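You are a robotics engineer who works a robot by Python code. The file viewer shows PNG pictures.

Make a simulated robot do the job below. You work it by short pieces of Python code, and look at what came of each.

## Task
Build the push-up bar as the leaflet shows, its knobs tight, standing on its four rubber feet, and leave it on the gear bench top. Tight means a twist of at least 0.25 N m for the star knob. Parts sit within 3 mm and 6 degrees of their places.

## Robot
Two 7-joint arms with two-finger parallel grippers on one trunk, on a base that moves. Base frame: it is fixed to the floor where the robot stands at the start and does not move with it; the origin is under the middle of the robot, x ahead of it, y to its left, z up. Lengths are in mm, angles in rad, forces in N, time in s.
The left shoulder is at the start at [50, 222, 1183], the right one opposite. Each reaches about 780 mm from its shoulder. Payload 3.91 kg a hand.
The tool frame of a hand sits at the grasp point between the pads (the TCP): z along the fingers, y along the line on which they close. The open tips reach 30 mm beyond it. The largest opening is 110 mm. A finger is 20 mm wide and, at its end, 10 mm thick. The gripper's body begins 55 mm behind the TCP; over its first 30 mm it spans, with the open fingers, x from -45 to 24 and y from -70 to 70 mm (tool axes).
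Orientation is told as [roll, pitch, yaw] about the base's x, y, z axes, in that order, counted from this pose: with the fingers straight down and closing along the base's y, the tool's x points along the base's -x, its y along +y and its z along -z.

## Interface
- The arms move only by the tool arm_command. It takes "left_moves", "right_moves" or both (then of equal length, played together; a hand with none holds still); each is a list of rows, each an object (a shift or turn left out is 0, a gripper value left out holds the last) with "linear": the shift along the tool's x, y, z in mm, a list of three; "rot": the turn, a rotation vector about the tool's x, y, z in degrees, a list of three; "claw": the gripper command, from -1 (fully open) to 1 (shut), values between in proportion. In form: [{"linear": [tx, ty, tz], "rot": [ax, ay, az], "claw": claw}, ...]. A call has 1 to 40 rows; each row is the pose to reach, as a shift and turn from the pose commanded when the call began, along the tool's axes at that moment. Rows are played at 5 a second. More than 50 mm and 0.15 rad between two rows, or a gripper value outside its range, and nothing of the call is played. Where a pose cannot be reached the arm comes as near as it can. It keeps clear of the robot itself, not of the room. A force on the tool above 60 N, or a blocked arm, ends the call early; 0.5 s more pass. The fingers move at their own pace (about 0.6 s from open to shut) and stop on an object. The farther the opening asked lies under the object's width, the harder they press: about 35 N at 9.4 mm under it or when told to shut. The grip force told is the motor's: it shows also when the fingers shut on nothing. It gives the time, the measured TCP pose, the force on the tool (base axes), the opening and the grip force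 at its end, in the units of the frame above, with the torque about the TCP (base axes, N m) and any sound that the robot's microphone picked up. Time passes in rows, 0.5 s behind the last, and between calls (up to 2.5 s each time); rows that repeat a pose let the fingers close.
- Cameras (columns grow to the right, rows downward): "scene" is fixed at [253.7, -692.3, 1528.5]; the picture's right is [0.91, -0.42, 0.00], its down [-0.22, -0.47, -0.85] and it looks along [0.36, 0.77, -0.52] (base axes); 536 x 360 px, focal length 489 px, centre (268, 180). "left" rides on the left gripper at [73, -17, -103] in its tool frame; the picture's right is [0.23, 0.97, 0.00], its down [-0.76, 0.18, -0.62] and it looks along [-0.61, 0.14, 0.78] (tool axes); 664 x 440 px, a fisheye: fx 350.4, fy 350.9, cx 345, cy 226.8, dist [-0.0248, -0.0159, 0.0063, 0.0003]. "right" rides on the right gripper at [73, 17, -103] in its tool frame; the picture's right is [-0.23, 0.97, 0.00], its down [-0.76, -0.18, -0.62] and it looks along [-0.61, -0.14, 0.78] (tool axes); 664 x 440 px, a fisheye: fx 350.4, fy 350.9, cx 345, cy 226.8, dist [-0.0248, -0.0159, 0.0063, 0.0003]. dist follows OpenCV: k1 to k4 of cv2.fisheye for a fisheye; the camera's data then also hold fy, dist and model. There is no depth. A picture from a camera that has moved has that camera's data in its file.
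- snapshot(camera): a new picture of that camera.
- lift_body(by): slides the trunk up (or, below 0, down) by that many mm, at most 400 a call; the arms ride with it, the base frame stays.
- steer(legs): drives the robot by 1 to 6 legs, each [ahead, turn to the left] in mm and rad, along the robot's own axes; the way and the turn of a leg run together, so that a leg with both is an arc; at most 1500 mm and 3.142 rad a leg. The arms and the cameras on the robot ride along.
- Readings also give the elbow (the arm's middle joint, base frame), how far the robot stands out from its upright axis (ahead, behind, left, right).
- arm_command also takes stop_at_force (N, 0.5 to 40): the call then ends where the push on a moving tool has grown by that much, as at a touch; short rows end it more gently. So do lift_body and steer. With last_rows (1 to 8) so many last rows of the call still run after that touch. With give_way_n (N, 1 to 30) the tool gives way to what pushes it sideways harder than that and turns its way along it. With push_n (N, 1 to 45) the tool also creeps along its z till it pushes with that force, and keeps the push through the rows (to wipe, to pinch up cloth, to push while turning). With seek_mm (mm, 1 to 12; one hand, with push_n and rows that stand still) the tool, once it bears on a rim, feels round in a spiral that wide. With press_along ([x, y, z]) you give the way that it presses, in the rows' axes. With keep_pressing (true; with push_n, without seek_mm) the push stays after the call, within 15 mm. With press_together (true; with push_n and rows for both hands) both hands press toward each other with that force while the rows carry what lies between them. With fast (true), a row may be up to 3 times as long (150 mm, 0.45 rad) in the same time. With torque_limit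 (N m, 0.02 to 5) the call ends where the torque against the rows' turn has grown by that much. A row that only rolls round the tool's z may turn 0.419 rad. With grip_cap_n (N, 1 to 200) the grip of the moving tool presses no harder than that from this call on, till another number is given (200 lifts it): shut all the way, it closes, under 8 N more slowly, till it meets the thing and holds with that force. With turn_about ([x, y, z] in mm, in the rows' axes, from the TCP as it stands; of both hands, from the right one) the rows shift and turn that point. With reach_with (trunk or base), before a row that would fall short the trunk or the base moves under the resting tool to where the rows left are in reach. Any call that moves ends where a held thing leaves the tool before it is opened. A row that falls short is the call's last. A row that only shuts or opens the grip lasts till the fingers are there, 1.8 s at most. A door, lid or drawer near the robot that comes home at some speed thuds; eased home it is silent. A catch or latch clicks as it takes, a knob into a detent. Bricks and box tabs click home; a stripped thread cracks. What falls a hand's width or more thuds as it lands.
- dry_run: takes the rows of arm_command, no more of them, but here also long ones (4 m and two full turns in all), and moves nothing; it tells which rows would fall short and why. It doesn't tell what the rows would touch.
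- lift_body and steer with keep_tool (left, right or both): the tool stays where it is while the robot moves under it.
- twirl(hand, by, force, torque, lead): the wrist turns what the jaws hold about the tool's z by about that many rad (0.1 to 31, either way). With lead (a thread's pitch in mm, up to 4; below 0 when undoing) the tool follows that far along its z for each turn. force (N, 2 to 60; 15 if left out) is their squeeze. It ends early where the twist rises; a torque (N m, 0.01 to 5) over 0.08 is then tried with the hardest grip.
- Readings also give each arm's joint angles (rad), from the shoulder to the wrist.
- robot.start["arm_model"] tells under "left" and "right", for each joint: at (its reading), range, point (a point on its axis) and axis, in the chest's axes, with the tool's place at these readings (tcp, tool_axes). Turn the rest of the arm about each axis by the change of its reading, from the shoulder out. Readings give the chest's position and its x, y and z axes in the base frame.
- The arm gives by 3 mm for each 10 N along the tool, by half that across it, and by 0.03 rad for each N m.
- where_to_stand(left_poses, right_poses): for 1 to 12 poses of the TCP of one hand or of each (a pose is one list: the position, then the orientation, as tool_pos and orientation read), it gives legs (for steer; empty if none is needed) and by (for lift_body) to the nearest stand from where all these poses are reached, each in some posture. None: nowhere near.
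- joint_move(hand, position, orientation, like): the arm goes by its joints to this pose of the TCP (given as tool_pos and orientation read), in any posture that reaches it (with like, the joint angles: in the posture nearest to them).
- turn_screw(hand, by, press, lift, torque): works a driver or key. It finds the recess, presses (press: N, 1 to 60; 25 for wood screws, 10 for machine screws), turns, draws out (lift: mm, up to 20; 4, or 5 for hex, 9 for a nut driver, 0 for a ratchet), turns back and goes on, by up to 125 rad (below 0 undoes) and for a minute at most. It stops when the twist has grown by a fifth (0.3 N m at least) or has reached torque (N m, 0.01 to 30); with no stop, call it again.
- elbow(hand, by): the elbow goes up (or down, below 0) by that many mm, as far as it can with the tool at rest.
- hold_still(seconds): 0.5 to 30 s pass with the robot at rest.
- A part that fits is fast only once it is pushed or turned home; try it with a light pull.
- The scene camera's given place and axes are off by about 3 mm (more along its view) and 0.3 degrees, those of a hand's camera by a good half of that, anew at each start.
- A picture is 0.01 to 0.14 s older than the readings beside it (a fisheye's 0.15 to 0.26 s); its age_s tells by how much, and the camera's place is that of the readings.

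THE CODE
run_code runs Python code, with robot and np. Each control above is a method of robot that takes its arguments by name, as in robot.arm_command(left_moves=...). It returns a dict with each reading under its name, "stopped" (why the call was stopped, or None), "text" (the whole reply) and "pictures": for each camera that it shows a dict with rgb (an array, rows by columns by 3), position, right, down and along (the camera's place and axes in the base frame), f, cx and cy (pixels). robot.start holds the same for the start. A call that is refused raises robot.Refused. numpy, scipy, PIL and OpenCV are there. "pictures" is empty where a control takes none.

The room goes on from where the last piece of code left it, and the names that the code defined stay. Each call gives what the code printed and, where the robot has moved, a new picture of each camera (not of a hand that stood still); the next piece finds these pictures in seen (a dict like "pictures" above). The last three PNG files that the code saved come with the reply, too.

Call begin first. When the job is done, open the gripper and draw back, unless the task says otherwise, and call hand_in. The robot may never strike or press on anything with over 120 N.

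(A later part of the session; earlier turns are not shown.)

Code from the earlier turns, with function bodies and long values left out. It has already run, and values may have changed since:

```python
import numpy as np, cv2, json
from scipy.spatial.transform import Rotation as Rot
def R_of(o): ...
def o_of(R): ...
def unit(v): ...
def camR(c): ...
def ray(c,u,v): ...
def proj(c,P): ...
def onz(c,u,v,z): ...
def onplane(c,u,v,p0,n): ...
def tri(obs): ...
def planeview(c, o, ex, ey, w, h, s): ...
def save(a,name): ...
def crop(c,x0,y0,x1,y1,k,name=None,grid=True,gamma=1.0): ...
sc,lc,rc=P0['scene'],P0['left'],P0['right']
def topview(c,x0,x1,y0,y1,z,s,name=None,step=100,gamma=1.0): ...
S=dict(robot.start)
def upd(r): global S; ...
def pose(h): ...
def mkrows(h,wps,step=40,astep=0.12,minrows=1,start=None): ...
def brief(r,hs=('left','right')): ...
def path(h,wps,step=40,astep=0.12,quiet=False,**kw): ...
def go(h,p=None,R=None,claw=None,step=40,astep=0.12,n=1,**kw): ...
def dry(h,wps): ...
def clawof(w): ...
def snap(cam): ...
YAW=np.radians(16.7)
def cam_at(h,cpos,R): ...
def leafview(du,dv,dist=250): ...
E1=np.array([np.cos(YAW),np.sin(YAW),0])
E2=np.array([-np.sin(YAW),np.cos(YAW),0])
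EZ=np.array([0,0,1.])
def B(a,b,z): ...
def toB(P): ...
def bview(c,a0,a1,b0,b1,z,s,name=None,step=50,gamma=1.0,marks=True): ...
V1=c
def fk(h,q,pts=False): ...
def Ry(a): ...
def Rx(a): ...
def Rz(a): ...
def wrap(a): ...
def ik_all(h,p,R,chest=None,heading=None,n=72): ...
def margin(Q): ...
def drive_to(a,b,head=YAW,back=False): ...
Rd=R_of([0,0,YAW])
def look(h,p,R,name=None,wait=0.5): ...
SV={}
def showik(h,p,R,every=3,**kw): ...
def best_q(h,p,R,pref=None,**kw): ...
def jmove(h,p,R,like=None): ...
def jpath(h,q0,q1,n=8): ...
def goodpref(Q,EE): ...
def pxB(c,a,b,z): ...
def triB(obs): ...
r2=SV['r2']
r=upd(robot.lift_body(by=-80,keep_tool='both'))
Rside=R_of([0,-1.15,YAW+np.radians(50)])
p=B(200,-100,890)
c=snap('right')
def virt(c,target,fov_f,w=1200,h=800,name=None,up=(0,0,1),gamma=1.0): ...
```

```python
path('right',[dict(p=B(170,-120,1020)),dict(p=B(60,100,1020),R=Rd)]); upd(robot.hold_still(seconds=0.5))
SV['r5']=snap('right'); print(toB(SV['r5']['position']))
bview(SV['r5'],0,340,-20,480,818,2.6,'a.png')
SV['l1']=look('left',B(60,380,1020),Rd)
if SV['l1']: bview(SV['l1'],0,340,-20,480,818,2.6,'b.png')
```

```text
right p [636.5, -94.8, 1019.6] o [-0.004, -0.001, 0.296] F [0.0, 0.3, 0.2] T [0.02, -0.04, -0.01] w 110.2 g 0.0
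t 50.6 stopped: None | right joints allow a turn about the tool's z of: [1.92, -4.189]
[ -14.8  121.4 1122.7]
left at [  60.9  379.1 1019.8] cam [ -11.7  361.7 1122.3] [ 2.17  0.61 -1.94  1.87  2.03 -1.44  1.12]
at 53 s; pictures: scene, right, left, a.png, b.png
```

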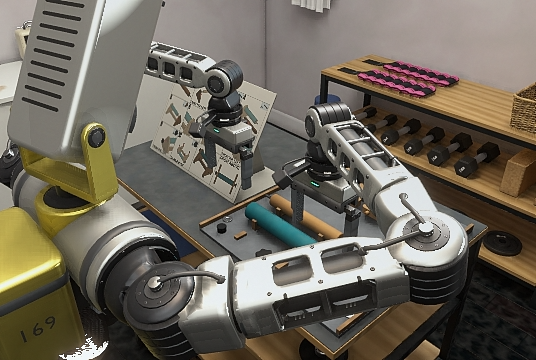

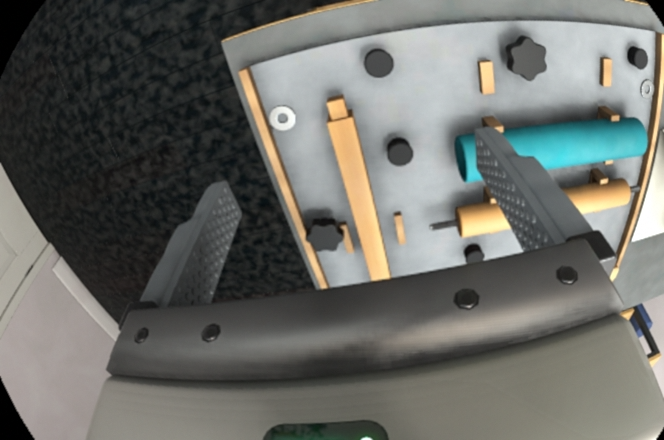

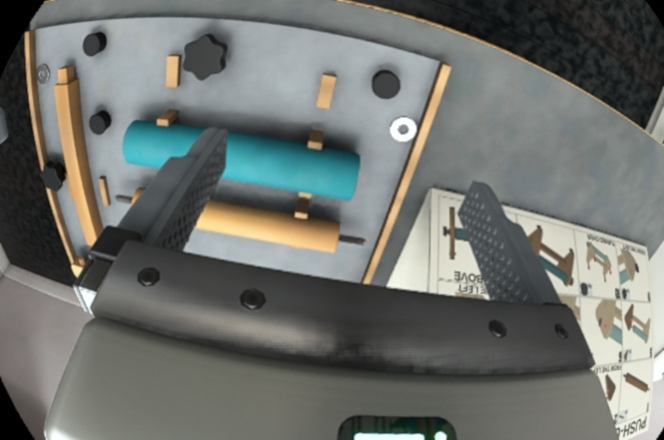

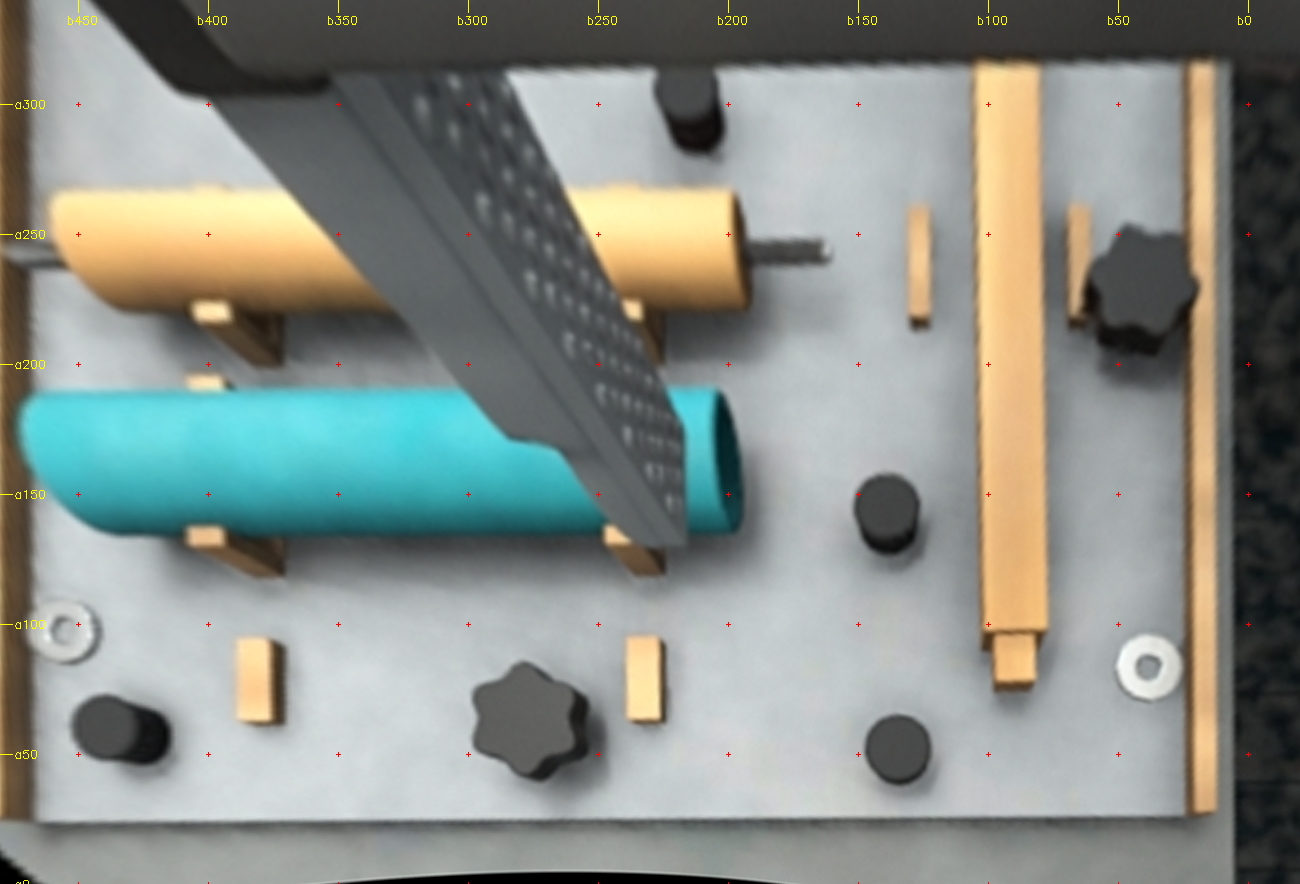

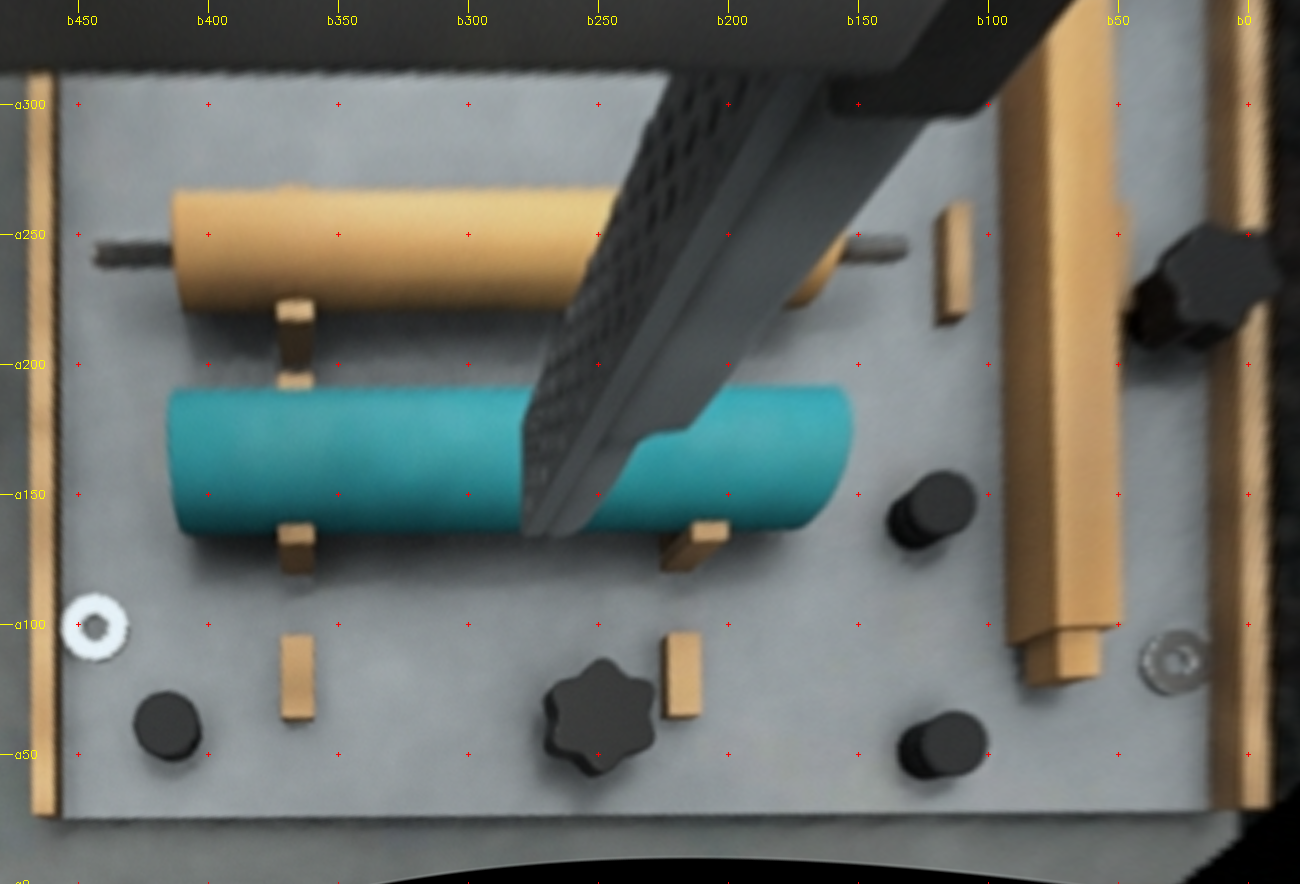

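```python
r5,l1,r1=SV['r5'],SV['l1'],SV['r1']
def ab(px,py,a1=340,b1=480,s=2.6): return a1-py/s,b1-px/s
def T2(name,pr_,pl_):
    print(name,triB([(r5,*ab(*pr_),818),(l1,*ab(*pl_),818)]))
T2('washerR',(1149,666),(1176,662)); T2('washerL',(64,631),(95,627))
T2('foot1 top',(898,747),(955,743)); T2('foot2 top',(887,505),(943,503)); T2('foot3 top',(105,727),(167,724))
T2('knobL top',(525,715),(600,711)); T2('knobR top',(1143,278),(1222,276))
T2('stud R tip',(830,251),(906,249)); T2('tray corner',(36,822),(62,818))
T2('block',(644,672),(684,670)); T2('rail end R',(1204,811),(1257,806))
T2('stretcher near top',(1014,631),(1085,627))
T2('sleeve post',(205,537),(296,533)); T2('bar post',(212,311),(296,309))
print('washerR r1/r5',triB([(r5,*ab(1149,666),818),(r1,85,38,808)]))
print('washerR scene',tri([(r5,*pxB(r5,*ab(1149,666),818)),(sc,349.5,313)]))
```

```text
washerR (array([ 80.7,  41.4, 830.2]), array([0.8, 0.8]))
washerL (array([ 92.7, 439.4, 832.8]), array([0.8, 0.8]))
foot1 top (array([ 47.9, 133.6, 843.3]), array([0.8, 0.8]))
foot2 top (array([133.1, 137.4, 842.9]), array([0.4, 0.4]))
foot3 top (array([ 54.2, 410.8, 845.7]), array([0.6, 0.6]))
knobL top (array([ 57.3, 261.4, 850.7]), array([0.8, 0.8]))
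knobR top (array([206.1,  49.2, 851.7]), array([0.4, 0.4]))
stud R tip (array([216.1, 156.6, 850.8]), array([0.4, 0.4]))
tray corner (array([ 23.1, 452.4, 830.3]), array([0.8, 0.8]))
block (array([ 76.2, 225.7, 836.3]), array([0.4, 0.4]))
rail end R (array([ 25.8,  25. , 841.5]), array([1., 1.]))
stretcher near top (array([ 86.8,  93.2, 848.7]), array([0.8, 0.8]))
sleeve post (array([115.3, 365.6, 857.1]), array([0.8, 0.8]))
bar post (array([192.8, 365.6, 854.4]), array([0.4, 0.4]))
washerR r1/r5 (array([ 82.3,  39.7, 823.4]), array([0.3, 0.3]))
washerR scene (array([ 678. , -151.2,  820.2]), array([0.5, 0.5]))
at 53 s; pictures: none, as the robot has not moved
```

```python
go('left',B(40,480,1040),Rd,quiet=True)
go('right',B(70,180,900),Rd,claw=1)
r=go('right',B(70,180,835),Rd,step=2.5,stop_at_force=3); print(toB(pose('right')[0]))
r=upd(robot.hold_still(seconds=0.5)); brief(r,('right',))
c=snap('right'); SV['touchR']=c
go('right',B(70,180,920),Rd,quiet=True); go('right',B(60,60,1020),Rd,claw=-1,quiet=True)
go('left',B(70,325,1000),Rd,claw=1,quiet=True); go('left',B(70,325,900),Rd,claw=1)
r=go('left',B(70,325,835),Rd,step=2.5,stop_at_force=3); print(toB(pose('left')[0]))
r=upd(robot.hold_still(seconds=0.5)); brief(r,('left',))
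SV['touchL']=snap('left')
save(np.hstack([SV['touchL']['rgb'],SV['touchR']['rgb']]),'a.png')
go('left',B(70,325,920),Rd,quiet=True); go('left',B(60,380,1020),Rd,claw=-1,quiet=True);
```

```text
right p [625.5, -17.8, 901.2] o [0.003, 0.006, 0.292] F [0.7, -0.5, -0.3] T [-0.02, -0.03, -0.01] w 0.0 g 25.7
t 55.5 stopped: None | right joints allow a turn about the tool's z of: [1.571, -4.189]
right p [623.1, -23.9, 875.0] o [0.003, 0.005, 0.292] F [0.4, 0.3, 0.7] T [0.01, 0.01, -0.02] w 0.0 g 25.5
t 58.6 stopped: stopped in row 12 (right hand): the force on the tool changed by as much as was asked; the commanded pose now lies on the row's line, as far along as the tool got | right joints allow a turn about the tool's z of: [1.571, -4.189] stopped in row 12 (right hand): the force on the tool changed by as much as was asked; the commanded pose now lies on the row's line, as far along as the tool got
[ 67.6 176.1 875. ]
right p [623.1, -23.9, 875.0] o [0.003, 0.006, 0.292] F [-0.1, 0.1, 0.3] T [-0.01, -0.01, 0.0] w 0.0 g 26.2
t 59.1 stopped: None | 
left p [580.2, 120.5, 899.5] o [0.001, 0.0, 0.291] F [0.1, 0.1, 0.1] T [-0.03, 0.0, 0.01] w 0.1 g 26.4
t 63.6 stopped: None | left joints allow a turn about the tool's z of: [4.189, -1.92]
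left p [582.3, 120.0, 859.1] o [0.001, 0.0, 0.291] F [-0.2, 0.8, 0.9] T [0.03, -0.04, 0.0] w 0.1 g 26.2
t 67.9 stopped: stopped in row 19 (left hand): the force on the tool changed by as much as was asked; the commanded pose now lies on the row's line, as far along as the tool got | left joints allow a turn about the tool's z of: [4.189, -1.745] stopped in row 19 (left hand): the force on the tool changed by as much as was asked; the commanded pose now lies on the row's line, as far along as the tool got
[ 69.8 325.7 859.1]
left p [582.7, 119.7, 858.9] o [0.001, 0.0, 0.291] F [-0.4, 0.5, -0.3] T [0.0, -0.04, 0.03] w 0.1 g 26.5
t 68.4 stopped: None |
at 70 s; pictures: scene, right, left, a.png
```

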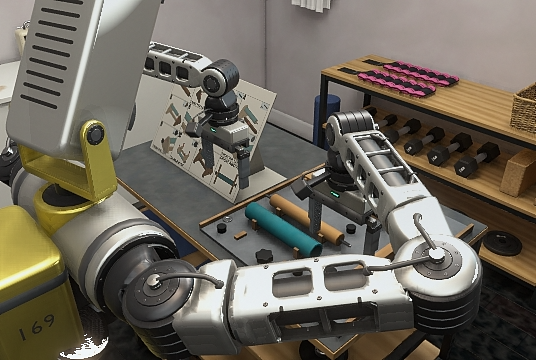

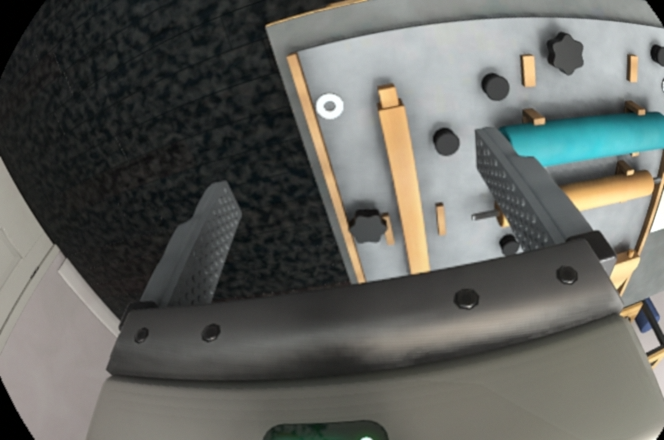

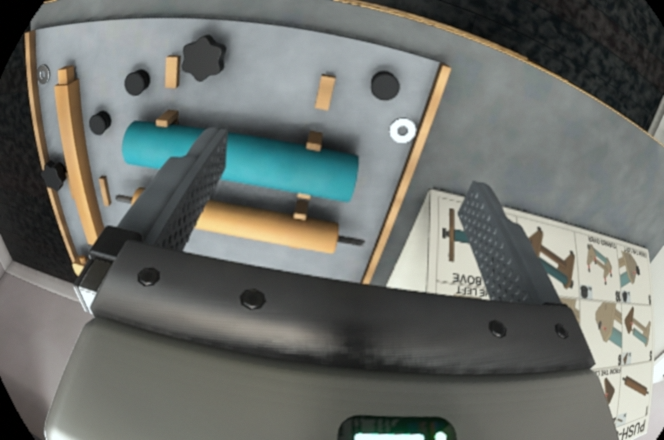

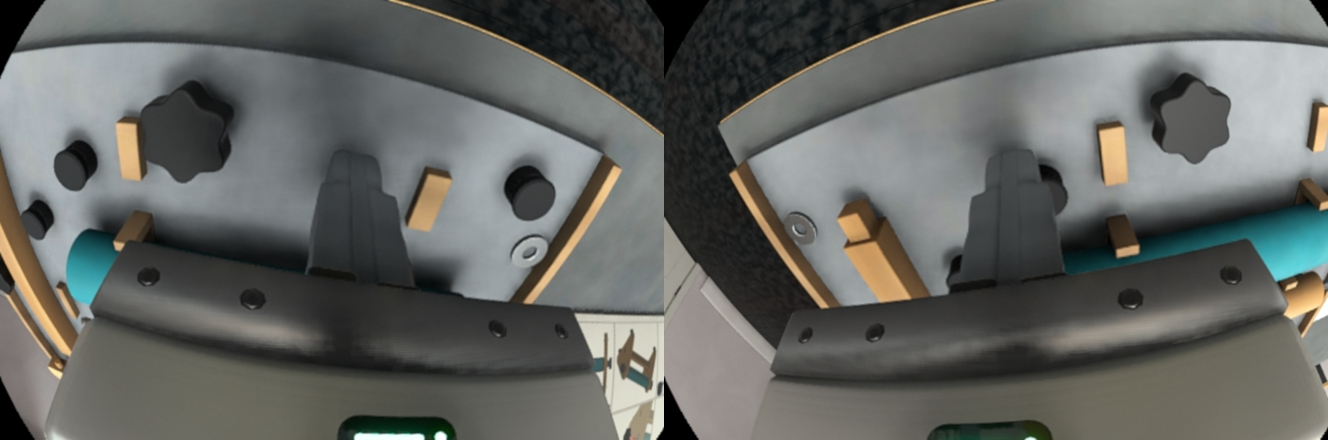

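```python
def mkrows(h,wps,step=40,astep=0.12,minrows=1,start=None,ease=True):
    p0,Rb=pose(h) if start is None else start
    rows=[]; pa,Ra=p0,Rb
    for w in wps:
        p=pa if w.get('p') is None else np.array(w['p'],float); R=Ra if w.get('R') is None else w['R']
        rv=Rot.from_matrix(Ra.T@R).as_rotvec()
        st=w.get('step',step)
        x=max(np.linalg.norm(p-pa)/st,np.linalg.norm(rv)/astep)
        big=ease and st<100 and st>8 and (np.linalg.norm(p-pa)>12 or np.linalg.norm(rv)>0.06)
        if big:
            n=max(w.get('n',minrows),int(np.ceil(x))+3)
            v=np.minimum(np.minimum(np.arange(1,n+1)/2.,(n-np.arange(n))/3.5),1); ss=np.cumsum(v)/v.sum()
        else:
            n=max(w.get('n',minrows),int(np.ceil(x))); ss=np.arange(1,n+1)/n
        for s_ in ss:
            pi=pa+(p-pa)*s_; Ri=Ra@Rot.from_rotvec(rv*s_).as_matrix()
            row={'linear':[float(x) for x in Rb.T@(pi-p0)],'rot':[float(x) for x in np.degrees(Rot.from_matrix(Rb.T@Ri).as_rotvec())]}
            if w.get('claw') is not None: row['claw']=float(w['claw'])
            rows.append(row)
        pa,Ra=p,R
    return rows
def brief(r,hs=('left','right')):
    for h in hs:
        if h+'_tool_pos' in r:
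            F=np.array(r.get(h+'_ft_force')); T=np.array(r.get(h+'_torque')); o=np.array(r[h+'_orientation'])
            print(h,'B',toB(r[h+'_tool_pos']),'o',(o-[0,0,YAW]).round(3),'F',(Rz(-YAW)@F).round(1),'T',(Rz(-YAW)@T).round(2),'w',r.get(h+'_grip_width'),'g',r.get(h+'_grasp_force'))
    extra=[l for l in r['text'].split('\n') if not l.startswith(('left_','right_','t:','trunk travel','robot x','stands out','chest','left joints allow','right joints allow'))]
    if r.get('stopped') and r['stopped'] not in ' '.join(extra): extra.append('STOPPED '+r['stopped'])
    if extra: print('   t',r.get('t'),'|',' '.join(extra))
def settle(t=0.5): return upd(robot.hold_still(seconds=t))
def path(h,wps,step=30,astep=0.11,quiet=False,check=True,**kw):
    rows=mkrows(h,wps,step,astep)
    assert len(rows)<=40,len(rows)
    if check:
        t=robot.dry_run(**{h+'_moves':rows})['text']
        if 'every row' not in t: raise RuntimeError('DRY '+t)
    r=upd(robot.arm_command(**{h+'_moves':rows},**kw))
    if not quiet or r.get('stopped') or 'out of reach' in r['text']: brief(r,(h,))
    return r
def go(h,p=None,R=None,claw=None,step=30,astep=0.11,n=1,**kw):
    return path(h,[dict(p=p,R=R,claw=claw,n=n)],step,astep,**kw)
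def grip(h,claw,n=1,**kw):
    r=upd(robot.arm_command(**{h+'_moves':[{'claw':float(claw)}]*n},**kw)); brief(r,(h,)); return r
def fine(h,p,R,tol=0.6,it=2):
    for i in range(it):
        settle()
        p0,R1=pose(h); e=np.linalg.norm(p0-p); ea=np.linalg.norm(Rot.from_matrix(R1.T@R).as_rotvec())
        if e<tol and ea<0.005: break
        go(h,p,R,quiet=True,check=False,n=2)
    p0,R1=pose(h); print(h,'at',toB(p0),'err',(Rz(-YAW)@(p0-p)).round(1),Rot.from_matrix(R1@R.T).as_rotvec().round(3))
SV['l2']=look('left',B(20,690,1060),Rd)
bview(SV['l2'],-40,300,420,1000,821,2.2,'a.png')
bview(seen['scene'],-40,600,-20,1000,821,1.3,'b.png',step=100);
```

```text
left at [  21.   687.3 1061.5] cam [ -49.1  668.9 1164.7] [ 2.34  1.39 -1.95  1.74  1.77 -1.93  0.36]
at 74 s; pictures: scene, left, a.png, b.png
```

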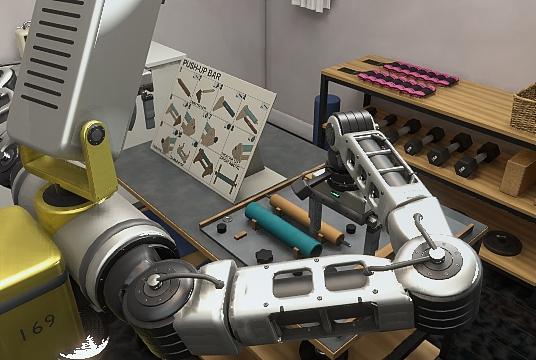

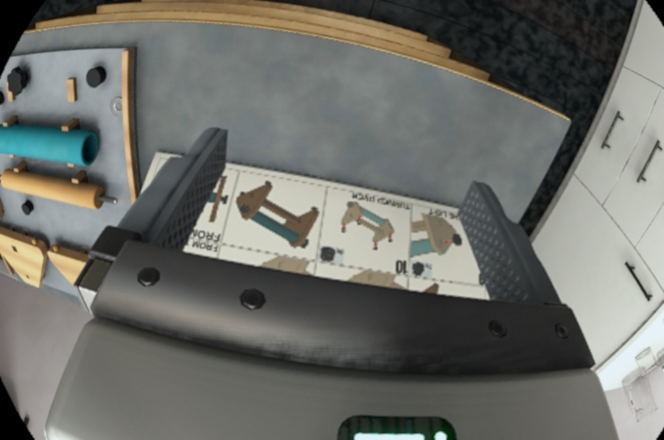

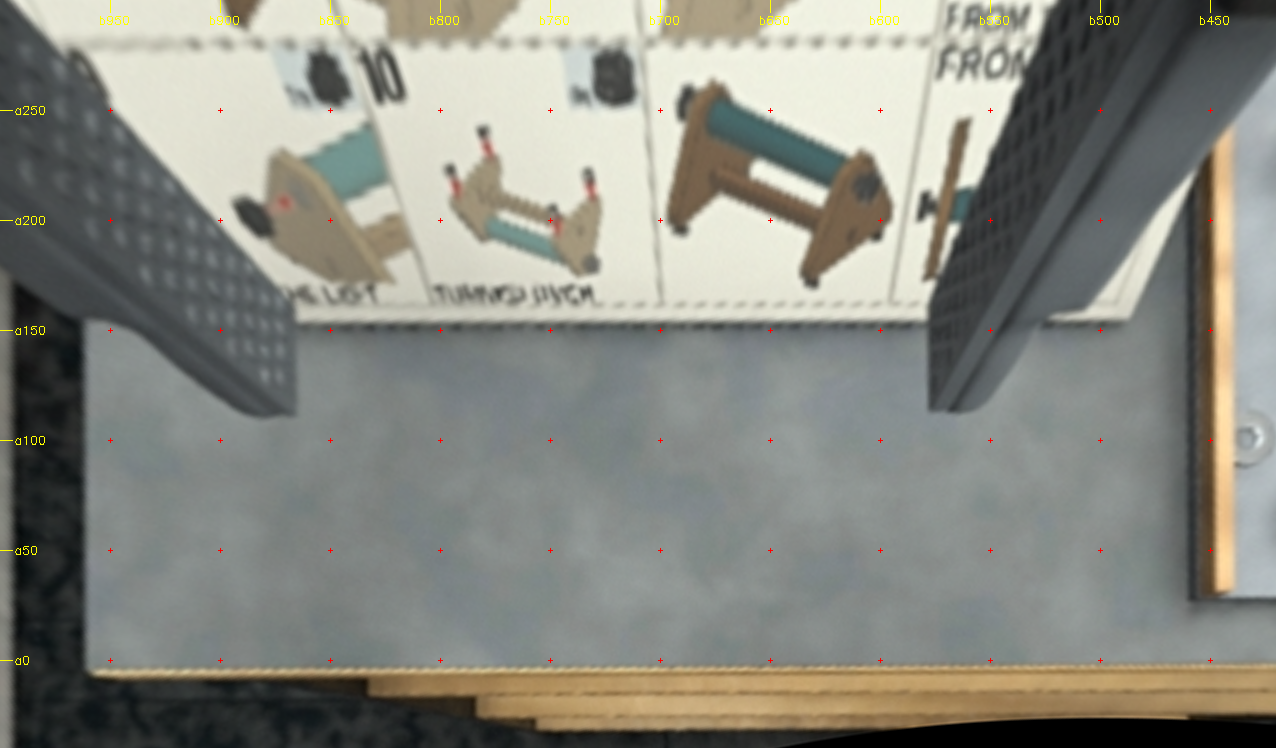

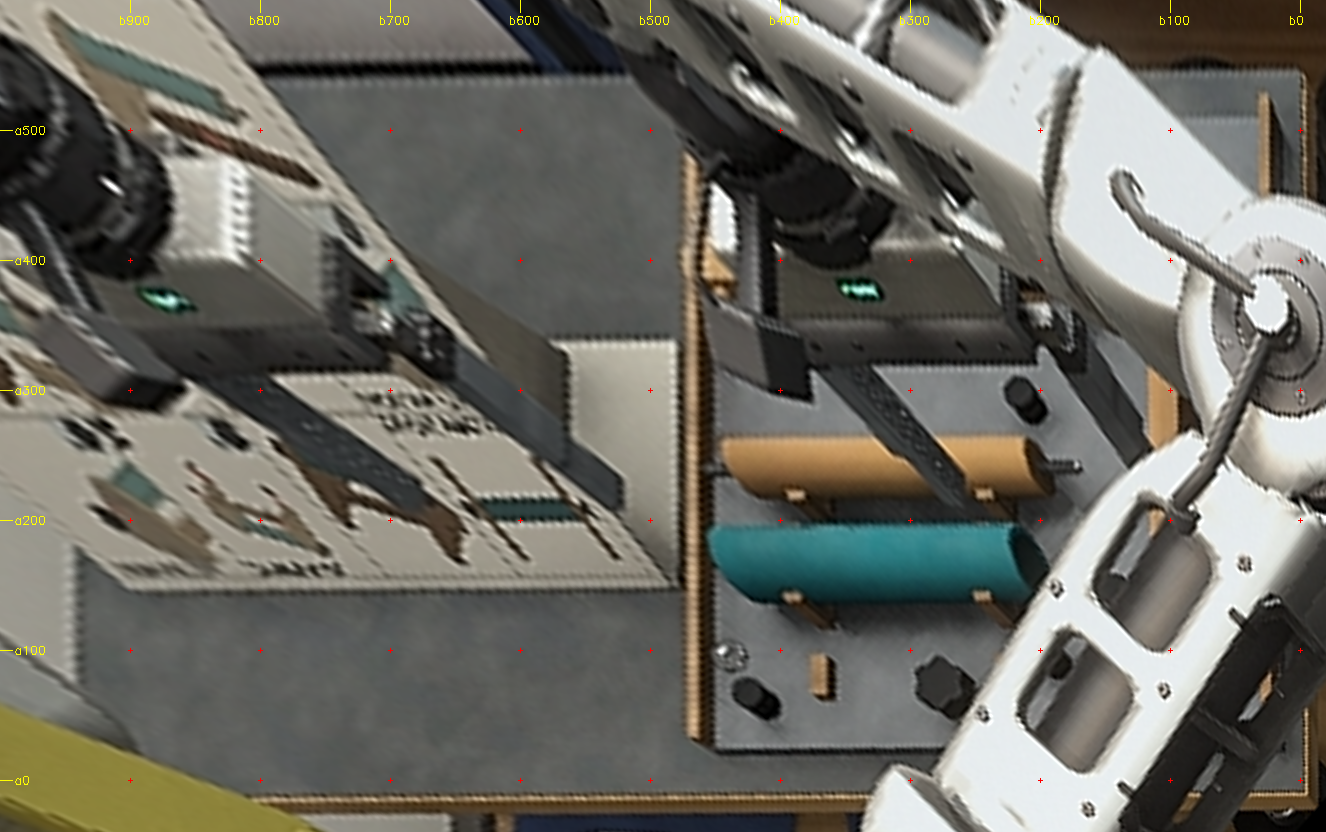

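```python
LEAN=np.radians(30)
Lo=B(153,907,821); Lu=-E2; Lv=np.sin(LEAN)*E1+np.cos(LEAN)*EZ; Ln=np.cross(Lu,Lv)
def Lp(u,v): return Lo+u*Lu+v*Lv
def aim(h,cpos,target,roll=0,off=0.33):
    # tool pose whose camera at cpos sees target 'off' rad from tool z (toward -x)
    d=unit(np.array(target)-cpos); y=unit(np.cross(d,EZ))*-1
    if abs(d[2])>0.98: y=E2
    x=np.cross(y,d); Rr=np.c_[x,y,d]@Rz(roll)@Ry(off)
    return cam_at(h,cpos,Rr),Rr
def calshot(h,cpos,target,roll):
    p,R=aim(h,cpos,target,roll)
    tips=[p+R@np.array([0,s*65,30]) for s in (-1,1)]
    clear=min((t-Lo)@Ln for t in tips)
    if clear<60 or min(t[2] for t in tips)<900: print('skip',clear); return
    try: go(h,p,R,quiet=True)
    except RuntimeError as e: print(str(e)[:110]); return
    settle(1.0); c=snap(h); c['tp'],c['tR']=pose(h); c['hand']=h; CAL.append(c); print(h,toB(p),round(clear))
CAL=[]
go('left',B(20,650,1060),R_of([0,-0.6,YAW]),quiet=True)
for cp,tg,ro in [((0,700,1080),(210,150),0),((10,620,1090),(230,150),0.6),((20,560,1070),(250,140),-0.5),((0,760,1100),(200,150),-0.7),((60,680,1140),(210,150),0.3),((-10,650,1000),(230,150),1.1),((40,600,1120),(280,150),-1.0),((-40,700,1050),(210,150),0.0)]:
    calshot('left',B(*cp),Lp(*tg),ro)
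def lview(c,s=1.5): return planeview(c,Lp(-10,307),Lu,-Lv,440,317,s)
ims=[lview(c,0.75) for c in CAL]
while len(ims)%4: ims.append(np.zeros_like(ims[0]))
save(np.vstack([np.hstack(ims[i:i+4]) for i in range(0,len(ims),4)]),'a.png')
```

```text
left [ 123.2  715.4 1051.4] 112
left [ 131.1  645.3 1059.6] 101
left [ 111.5  639.2 1030.3] 92
left [ 116.2  769.9 1048.7] 111
left [ 168.7  696.7 1075.7] 89
left [ 116.8  640.1 1006.4] 75
left [ 127.2  652.1 1043.2] 91
left [  86.1  715.6 1041.5] 138
at 107 s; pictures: scene, left, a.png
```

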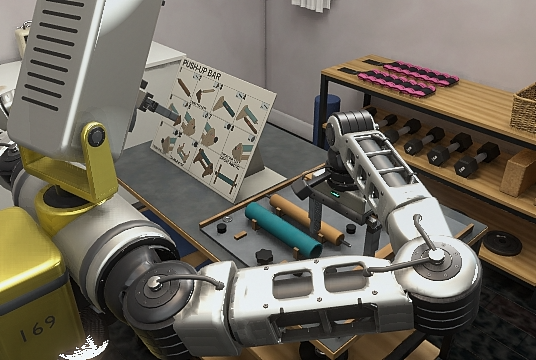

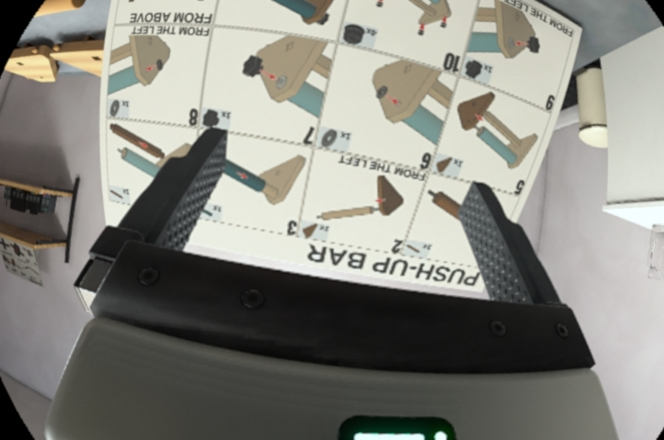

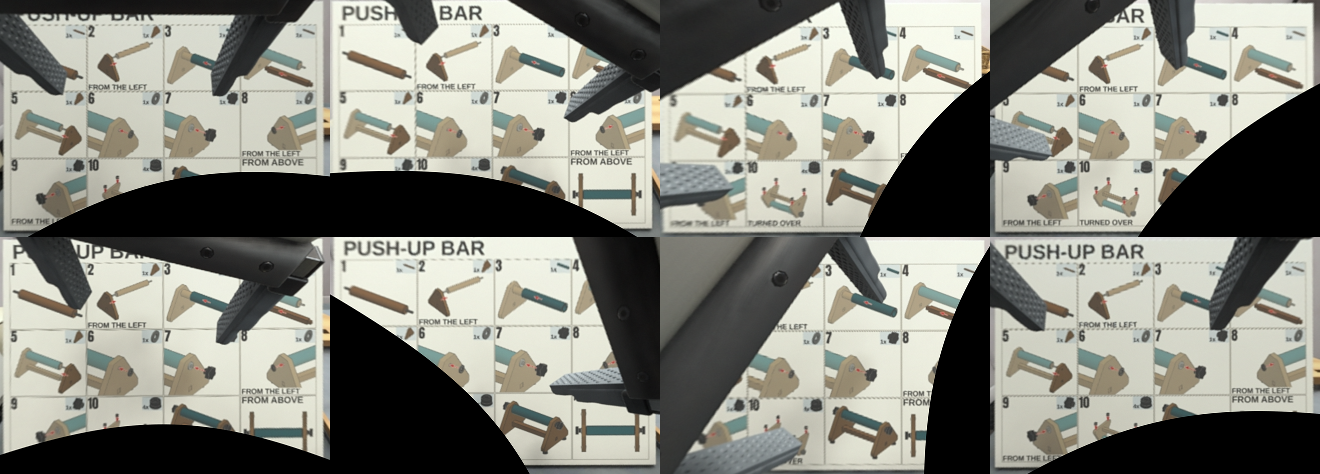

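```python
go('left',B(-20,760,1000),R_of([0,-0.5,YAW]),quiet=True)
go('right',B(80,330,1080),R_of([0,-0.4,YAW+0.5]),quiet=True)
for cp,tg,ro in [((30,450,1080),(310,150),0),((40,430,1120),(320,150),0.6),((20,420,1050),(320,140),-0.5),((0,480,1100),(300,150),-0.9),((70,470,1150),(320,150),0.3),((10,450,1020),(320,150),1.0),((60,440,1120),(330,150),-1.2),((-30,500,1060),(300,150),0.0)]:
    calshot('right',B(*cp),Lp(*tg),ro)
ims=[lview(c,0.75) for c in CAL if c['hand']=='right']
while len(ims)%4: ims.append(np.zeros_like(ims[0]))
save(np.vstack([np.hstack(ims[i:i+4]) for i in range(0,len(ims),4)]),'a.png')
```

```text
right [ 139.6  510.2 1055.5] 70
right [ 147.1  474.9 1067.5] 77
right [ 116.7  502.4 1040.6] 89
DRY right hand would fall short: row 2, 3, 4, 5, 6, 7 (row 2: joint 2 at its end (1 is at the shoulder); short
DRY right hand would fall short: row 6, 7, 8, 9, 10, 11, 12 (row 6: joint 2 at its end (1 is at the shoulder);
skip 51.52730861877818
DRY right hand would fall short: row 4, 5, 6, 7, 8, 9, 10 (row 4: joint 2 at its end (1 is at the shoulder); s
DRY right hand would fall short: row 6, 7, 8, 9, 10 (row 6: joint 2 at its end (1 is at the shoulder); short b
at 122 s; pictures: scene, right, left, a.png
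```

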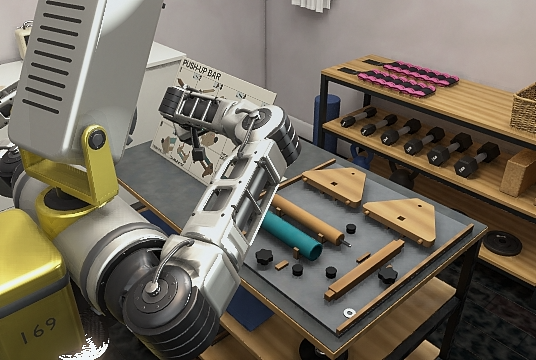

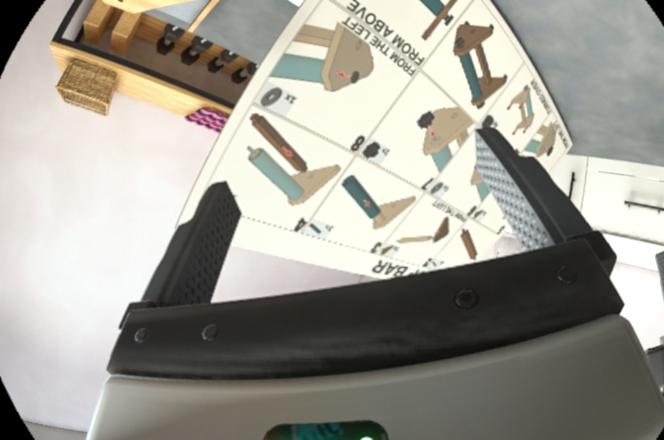

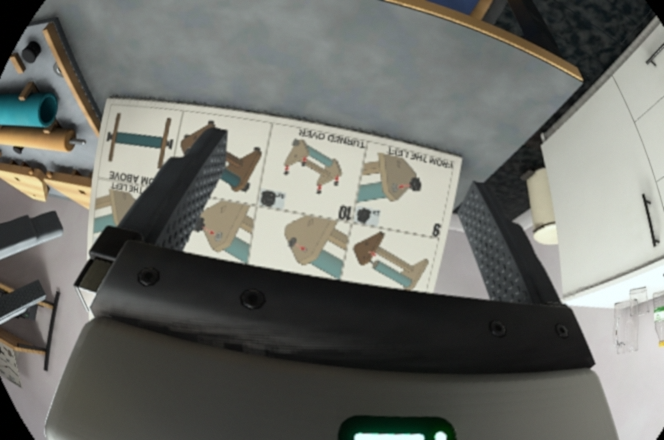

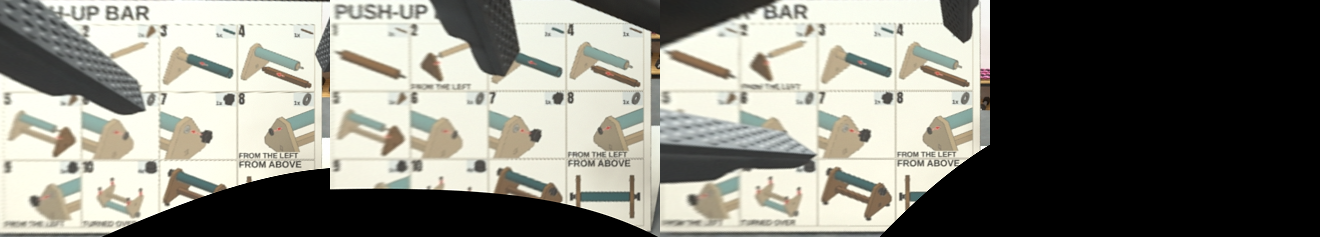

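```python
for cp,tg,ro in [((20,380,1030),(340,140),0.2),((10,380,1040),(340,140),1.0),((40,370,1090),(340,140),-0.9),((0,400,1000),(340,120),-0.4),((60,380,1120),(350,150),0.4)]:
    calshot('right',B(*cp),Lp(*tg),ro)
go('right',B(80,200,1050),R_of([0,-0.2,YAW+0.2]),quiet=True)
# masks of the gripper in the pictures
def gmask(h):
    m=np.full((440,664),255,np.uint8)
    if h=='left': poly=[(0,440),(0,330),(66,290),(84,226),(120,218),(165,150),(205,120),(234,122),(232,180),(208,244),(470,292),(452,210),(465,174),(495,176),(560,290),(600,330),(664,440)]
    else: poly=[(0,440),(90,380),(115,296),(170,220),(210,174),(234,174),(248,214),(222,296),(505,250),(468,185),(468,122),(500,120),(585,222),(615,228),(635,310),(664,380),(664,440)]
    cv2.fillPoly(m,[np.array(poly)],0)
    Y,X=np.mgrid[:440,:664]; m[np.hypot(X-345,Y-227)>350]=0; m[:3]=0; m[:,:3]=0; m[:,-3:]=0
    return m
GM={h:gmask(h) for h in ('left','right')}
sL=1.5
def lgray(c):
    g=cv2.cvtColor(lview(c,sL),cv2.COLOR_RGB2GRAY).astype(np.float32)
    m=lview({**c,'rgb':GM[c['hand']]},sL)>250
    return cv2.GaussianBlur(g,(0,0),1.2),m
GG=[lgray(c) for c in CAL]
# feature list from several reference views
feats=[]
for ri in (1,7,5,3):
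    g,m=GG[ri]; me=cv2.erode(m.astype(np.uint8),np.ones((51,51),np.uint8)); me[:40]=0; me[-40:]=0; me[:,:40]=0; me[:,-40:]=0
    for x,y in cv2.goodFeaturesToTrack(g,120,0.05,22,mask=me,blockSize=11).reshape(-1,2):
        if all(np.hypot(x-f[1],y-f[2])>20 for f in feats): feats.append((ri,int(x),int(y)))
obsv=[]; W=18; SR=14
for fi,(ri,x,y) in enumerate(feats):
    T=GG[ri][0][y-W:y+W+1,x-W:x+W+1]
    for ci,(g,m) in enumerate(GG):
        A=g[y-W-SR:y+W+SR+1,x-W-SR:x+W+SR+1]
        if not m[y-W-6:y+W+7,x-W-6:x+W+7].all(): continue
        r=cv2.matchTemplate(A,T,cv2.TM_CCOEFF_NORMED); _,mx,_,(ix,iy)=cv2.minMaxLoc(r)
        if mx<0.93 or min(ix,iy)==0 or max(ix,iy)==2*SR: continue
        dx=0.5*(r[iy,ix-1]-r[iy,ix+1])/(r[iy,ix-1]-2*mx+r[iy,ix+1]); dy=0.5*(r[iy-1,ix]-r[iy+1,ix])/(r[iy-1,ix]-2*mx+r[iy+1,ix])
        P=Lp(-10+(x+ix-SR+dx)/sL,307-(y+iy-SR+dy)/sL)
        obsv.append((fi,ci,*proj(CAL[ci],P)))
obsv=np.array(obsv); print(len(feats),len(obsv),np.bincount(obsv[:,1].astype(int)))
from scipy.optimize import least_squares
from scipy.sparse import lil_matrix
nC=len(CAL); nF=len(feats)
def corr(c,d,e=np.zeros(6)):
    M=camR(c); M2=Rot.from_rotvec(e[3:]).as_matrix()@M@Rot.from_rotvec(d[3:]).as_matrix()
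    return {**c,'position':c['position']+M@d[:3]+e[:3],'right':M2[:,0],'down':M2[:,1],'along':M2[:,2]}
F0=np.array([[-10+x/sL,307-y/sL] for _,x,y in feats])
def resid(x):
    he={'left':x[:6],'right':x[6:12]}; pl=x[12:15]; E=x[15:15+6*nC].reshape(nC,6); F=F0+x[15+6*nC:].reshape(nF,2)
    P=Lo+F[:,:1]*Lu+F[:,1:]*Lv+(pl[0]+pl[1]*(F[:,:1]-210)+pl[2]*(F[:,1:]-150))*Ln
    out=[]
    for ci,c in enumerate(CAL):
        o=obsv[obsv[:,1]==ci]
        out.append(((proj(corr(c,he[c['hand']],E[ci]),P[o[:,0].astype(int)])-o[:,2:])/0.25).ravel())
    out.append((E/[0.5,0.5,0.5,0.0012,0.0012,0.0012]).ravel()); out.append(x[:12]/np.tile([2,2,2,0.004,0.004,0.004],2)); out.append(x[15+6*nC:]/20)
    return np.concatenate(out)
x0=np.zeros(15+6*nC+2*nF)
sol=least_squares(resid,x0,x_scale='jac',max_nfev=15)
print('rms px',np.sqrt(np.mean(sol.fun[:2*len(obsv)]**2))*0.25)
print('left',sol.x[:3].round(2),sol.x[3:6].round(4),'right',sol.x[6:9].round(2),sol.x[9:12].round(4),'plane',sol.x[12:15].round(3))
print(sol.x[15:15+6*nC].reshape(nC,6).round(4))
cov=np.linalg.inv(sol.jac.T@sol.jac); print(np.sqrt(np.diag(cov))[:12].round(4))
```

```text
skip 58.71285972933212
right [ 123.1  427.1 1005.2] 65
right [ 111.1  472.1 1062.8] 112
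right [ 101.2  477.1 1005.7] 86
skip 59.85653282437731
111 783 [52 62 53 56 63 47 35 69 60 68 49 53 83 33]
rms px 0.08303119705480266
left [-2.17 -0.45 -1.8 ] [-0.0025 -0.0016  0.003 ] right [-1.8  -1.    1.09] [-0.001  -0.002   0.0011] plane [ 4.913 -0.     0.   ]
[[ 8.5100e-02  2.7050e-01 -6.5490e-01 -1.2000e-03 -1.0000e-04 -5.0000e-04]
 [-3.0230e-01 -7.8810e-01 -2.0060e-01 -8.0000e-04  5.0000e-04 -0.0000e+00]
 [-2.0150e-01 -5.8830e-01  7.0910e-01  1.2000e-03  3.0000e-04  3.0000e-04]
 [-8.4700e-02 -2.6320e-01  2.1170e-01 -8.0000e-04 -4.0000e-04 -7.0000e-04]
 [ 2.5100e-02 -3.5100e-01 -3.0750e-01  7.0000e-04  1.2000e-03 -7.0000e-04]
 [ 2.3650e-01  8.6330e-01 -2.7100e-02  5.0000e-04 -1.0000e-03  1.1000e-03]
 [-6.7000e-03  1.2014e+00 -6.8490e-01  3.0000e-04  3.0000e-04  1.4000e-03]
 [-4.6490e-01  1.7000e-01  6.2800e-01  5.0000e-04 -7.0000e-04 -3.0000e-04]
 [ 2.6280e-01  6.8020e-01  4.2980e-01  3.0000e-04 -4.0000e-04  1.0000e-03]
 [ 4.8080e-01 -4.9100e-02 -6.2460e-01 -4.0000e-04  7.0000e-04  4.0000e-04]
 [-4.9340e-01 -1.0194e+00 -7.6430e-01 -9.0000e-04  2.0000e-04  1.0000e-04]
 [ 1.3100e-01  8.5460e-01  6.2560e-01  1.2000e-03  4.0000e-04 -1.1000e-03]
 [-5.1320e-01 -9.8400e-02  6.0860e-01  5.0000e-04  0.0000e+00  3.0000e-04]
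 [ 8.1340e-01 -6.8090e-01  9.8100e-02 -2.0000e-04 -7.0000e-04 -1.5000e-03]]
[3.5900e-01 4.6450e-01 1.0513e+00 8.0000e-04 9.0000e-04 1.1000e-03
 3.4790e-01 5.2130e-01 1.2182e+00 8.0000e-04 9.0000e-04 1.2000e-03]
at 139 s; pictures: scene, right
```

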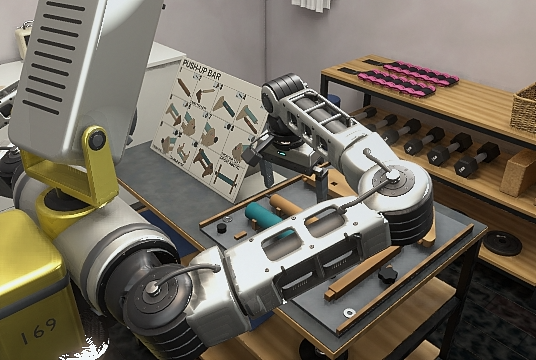

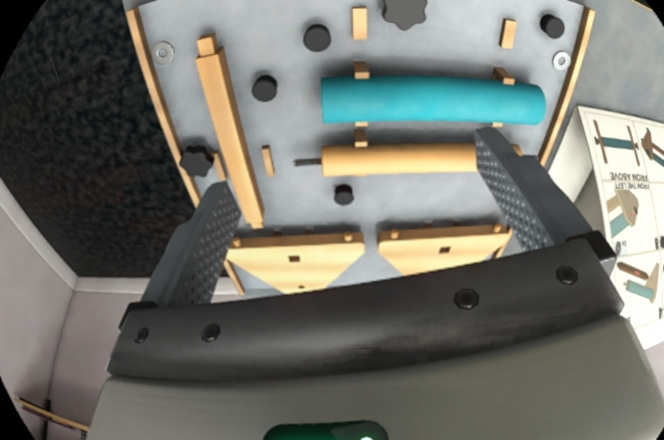

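```python
HE={'left':sol.x[:6].copy(),'right':sol.x[6:12].copy()}
for c in CAL[:3]+CAL[-2:]:
    print(c['hand'],(c['tR'].T@(c['position']-c['tp'])).round(2),Rot.from_matrix(c['tR'].T@camR(c)).as_rotvec().round(4))
def snap(cam):
    r=robot.snapshot(camera=cam); c=dict(r['pictures'][cam])
    if cam in HE:
        c=corr(c,HE[cam]); c['hand']=cam; c['tp'],c['tR']=pose(cam)
    return c
for k,h in (('r1','right'),('r2','right'),('r4','right'),('r5','right'),('r0','right'),('touchR','right'),('l0','left'),('l1','left'),('l2','left'),('touchL','left')):
    SV['c'+k]=corr(SV[k],HE[h])
SV['cV1']=corr(V1,HE['left'])
def TB(*obs): # (key,a,b,z) read in uncorrected plane views
    P,res=tri([(SV['c'+k],*pxB(V1 if k=='V1' else SV[k],a,b,z)) for k,a,b,z in obs]); return toB(P),res
def T2(name,pr_,pl_): print(name,TB(('r5',*ab(*pr_),818),('l1',*ab(*pl_),818)))
T2('washerR',(1149,666),(1176,662)); T2('washerL',(64,631),(95,627))
T2('foot2 top',(887,505),(943,503)); T2('foot3 top',(105,727),(167,724))
T2('knobL top',(525,715),(600,711)); T2('knobR top',(1143,278),(1222,276))
T2('stud R tip',(830,251),(906,249)); T2('tray corner',(36,822),(62,818)); T2('stretcher near top',(1014,631),(1085,627))
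print('L sq',TB(('r2',380.3,355,850),('V1',445,337,808)));print('L hole',TB(('r2',461,355.5,850),('V1',535,337.5,808)));print('R sq',TB(('r2',381.3,136.3,850),('V1',447.5,91.5,808)))
ims=[]
for h,k in (('left','touchL'),('right','touchR')):
    c0=[c for c in CAL if c['hand']==h][0]; c=corr(c0,HE[h])
    a=crop(SV[k],290,120,410,240,5)
    for q in ([10,0,30],[10,10,30],[10,-10,30],[10,0,0],[10,0,-20]):
        u,v=proj(c,c0['tp']+c0['tR']@np.array(q,float)); cv2.drawMarker(a,(int((u-290)*5),int((v-120)*5)),(255,0,0),cv2.MARKER_CROSS,9,1)
    ims.append(a)
save(np.hstack(ims),'a.png')
```

```text
left [  72.17  -17.57 -103.49] [-0.57   -0.4481  1.2888]
left [  73.09  -16.61 -103.03] [-0.5697 -0.45    1.2876]
left [  72.14  -17.78 -100.67] [-0.5677 -0.4492  1.2867]
right [  72.07   16.81 -102.25] [-0.4788 -0.6017  1.7219]
right [  71.09   17.27 -103.58] [-0.4811 -0.6006  1.724 ]
washerR (array([ 79.1,  40. , 832.2]), array([0.7, 0.7]))
washerL (array([ 93.6, 438. , 830.5]), array([1.1, 1.1]))
foot2 top (array([131.7, 134.9, 844.1]), array([0.7, 0.7]))
foot3 top (array([ 54.8, 409.1, 843.6]), array([0.8, 0.8]))
knobL top (array([ 57. , 258.5, 850.5]), array([0.8, 0.8]))
knobR top (array([203.6,  47.6, 853.7]), array([0.8, 0.8]))
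stud R tip (array([214.5, 153.7, 852. ]), array([1., 1.]))
tray corner (array([ 23.6, 451.4, 827.5]), array([0.8, 0.8]))
stretcher near top (array([ 85.4,  91.2, 850.3]), array([0.8, 0.8]))
L sq (array([371.5, 341. , 861.5]), array([0.9, 0.9]))
L hole (array([447.7, 341.4, 861.6]), array([0.9, 0.9]))
R sq (array([371. , 134.6, 862.7]), array([0.9, 0.9]))
at 139 s; pictures: a.png
```

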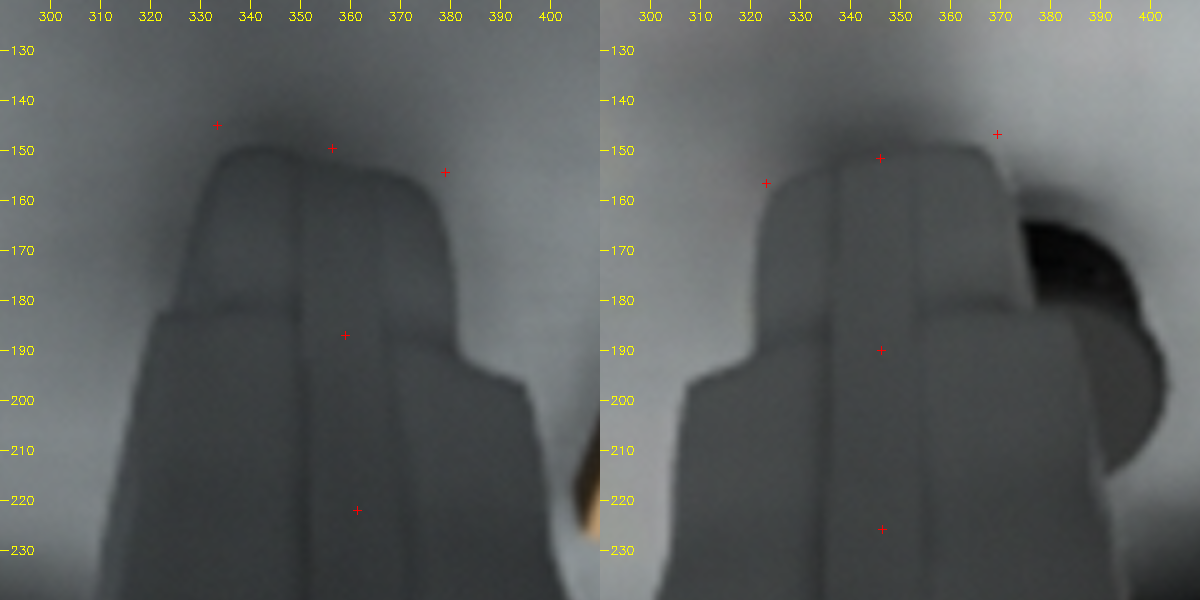

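```python
CT={}
for h in ('left','right'):
    cs=[c for c in CAL if c['hand']==h]
    CT[h]=(np.mean([c['tR'].T@(c['position']-c['tp']) for c in cs],0),Rot.from_matrix([c['tR'].T@camR(c) for c in cs]).mean().as_matrix())
print(CT['left'][0],CT['right'][0])
def snap(cam):
    r=robot.snapshot(camera=cam); c=dict(r['pictures'][cam])
    if cam in HE:
        tp,tR=pose(cam); t,M=CT[cam]
        p2=tp+tR@t; M2=tR@M
        if np.linalg.norm(p2-c['position'])<4:
            c['position']=(c['position']+p2)/2; M3=Rot.from_matrix([camR(c),M2]).mean().as_matrix()
        else: print('pose mismatch',cam); M3=camR(c)
        c['right'],c['down'],c['along']=M3.T
        c['tR']=M3@M.T; c['tp']=c['position']-c['tR']@t
        c=corr(c,HE[cam]); c['hand']=cam
    return c
RB=Rz(YAW)
def Rzx(z,x):
    z=unit(RB@np.array(z,float)); x=RB@np.array(x,float); x=unit(x-(x@z)*z); return np.c_[x,np.cross(z,x),z]
Rpick=Rzx([0,0,-1],[0,-1,0]); Rhor=Rzx([1,0,0],[0,0,1])
for nm,p,R in [('pick',B(214.5,320,862),Rpick),('ins',B(437,135,946),Rhor),('top',B(437,135,1230),Rhor),('insL',B(437,341,970),Rzx([1,0.4,0],[0,0,1]))]:
    for da in (0,30):
        Q,EE=ik_all('right',p,R,chest=np.array(S['chest position'])+E1*da); ok=goodpref(Q,EE) if len(Q) else []
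        print(nm,da,len(Q),[ (Q[i].round(2).tolist(),toB(EE[i]).tolist()) for i in np.argsort(-margin(Q))[:1]] if len(Q) else None)
print(S['right_joint angles'],S['chest position'])
```

```text
[  72.79132815  -17.28355217 -102.92095193] [  72.26292152   16.66945964 -103.95266986]
pick 0 36 [([1.48, -0.36, -1.6, 0.34, 1.54, -1.5, -0.87], [-17.1, 149.1, 1074.1])]
pick 30 56 [([1.48, -0.18, -1.58, 0.76, 1.5, -1.51, -0.62], [30.5, 98.3, 1070.5])]
ins 0 71 [([1.29, 0.14, -1.56, 0.67, -0.51, -0.59, -1.14], [-1.3, 5.2, 1015.7])]
ins 30 62 [([1.28, 0.27, -1.57, 0.96, -0.44, -0.74, -1.24], [22.8, -33.7, 1013.8])]
top 0 57 [([1.81, 0.17, -1.57, 0.73, 0.43, -0.61, -1.93], [0.9, -3.3, 1169.4])]
top 30 51 [([1.83, 0.29, -1.59, 1.0, 0.38, -0.75, -1.84], [24.0, -39.4, 1173.3])]
insL 0 0 None
insL 30 0 None
[1.932, 0.468, -1.538, 1.813, 1.751, -1.597, 1.166] [213.9, -72.7, 1098.0]
at 139 s; pictures: none, as the robot has not moved
```

```python
go('left',B(-20,640,1050),Rd,quiet=True)
r=upd(robot.steer(legs=[[28,0]],stop_at_force=8)); brief(r)
def where(): 
    x,y,th=S['robot x, y, heading']; print('base',toB([x,y,0]),round(np.degrees(th-YAW),1),'chest',toB(S['chest position']),S['stands out'])
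where()
go('right',B(214.5,310,990),Rpick,claw=clawof(56)); settle()
c=snap('right'); SV['bar1']=c
bview(c,100,300,130,470,851,3.5,'a.png',step=20);
```

```text
left B [   7.6  641.8 1047. ] o [-0.003  0.001  0.001] F [-1.5  0.1  0. ] T [-0.04  0.01  0.02] w 110.1 g 0.1
right B [ 107.5  198.9 1047.5] o [ 0.006 -0.201  0.202] F [ 0.1 -0.6  0.3] T [-0.02 -0.01  0.  ] w 109.9 g 0.1
base [-305.5  249.3    0. ] 0.5 chest [-310.3  249.  1098.9] [453.0, 293.0, 578.0, 393.0]
right B [214.2 309.3 990.3] o [ 4.000e-03 -1.000e-03  1.574e+00] F [-0.3 -1.1  0.7] T [-0.01  0.04  0.04] w 56.3 g 0.2
at 146 s; pictures: scene, right, left, a.png
```

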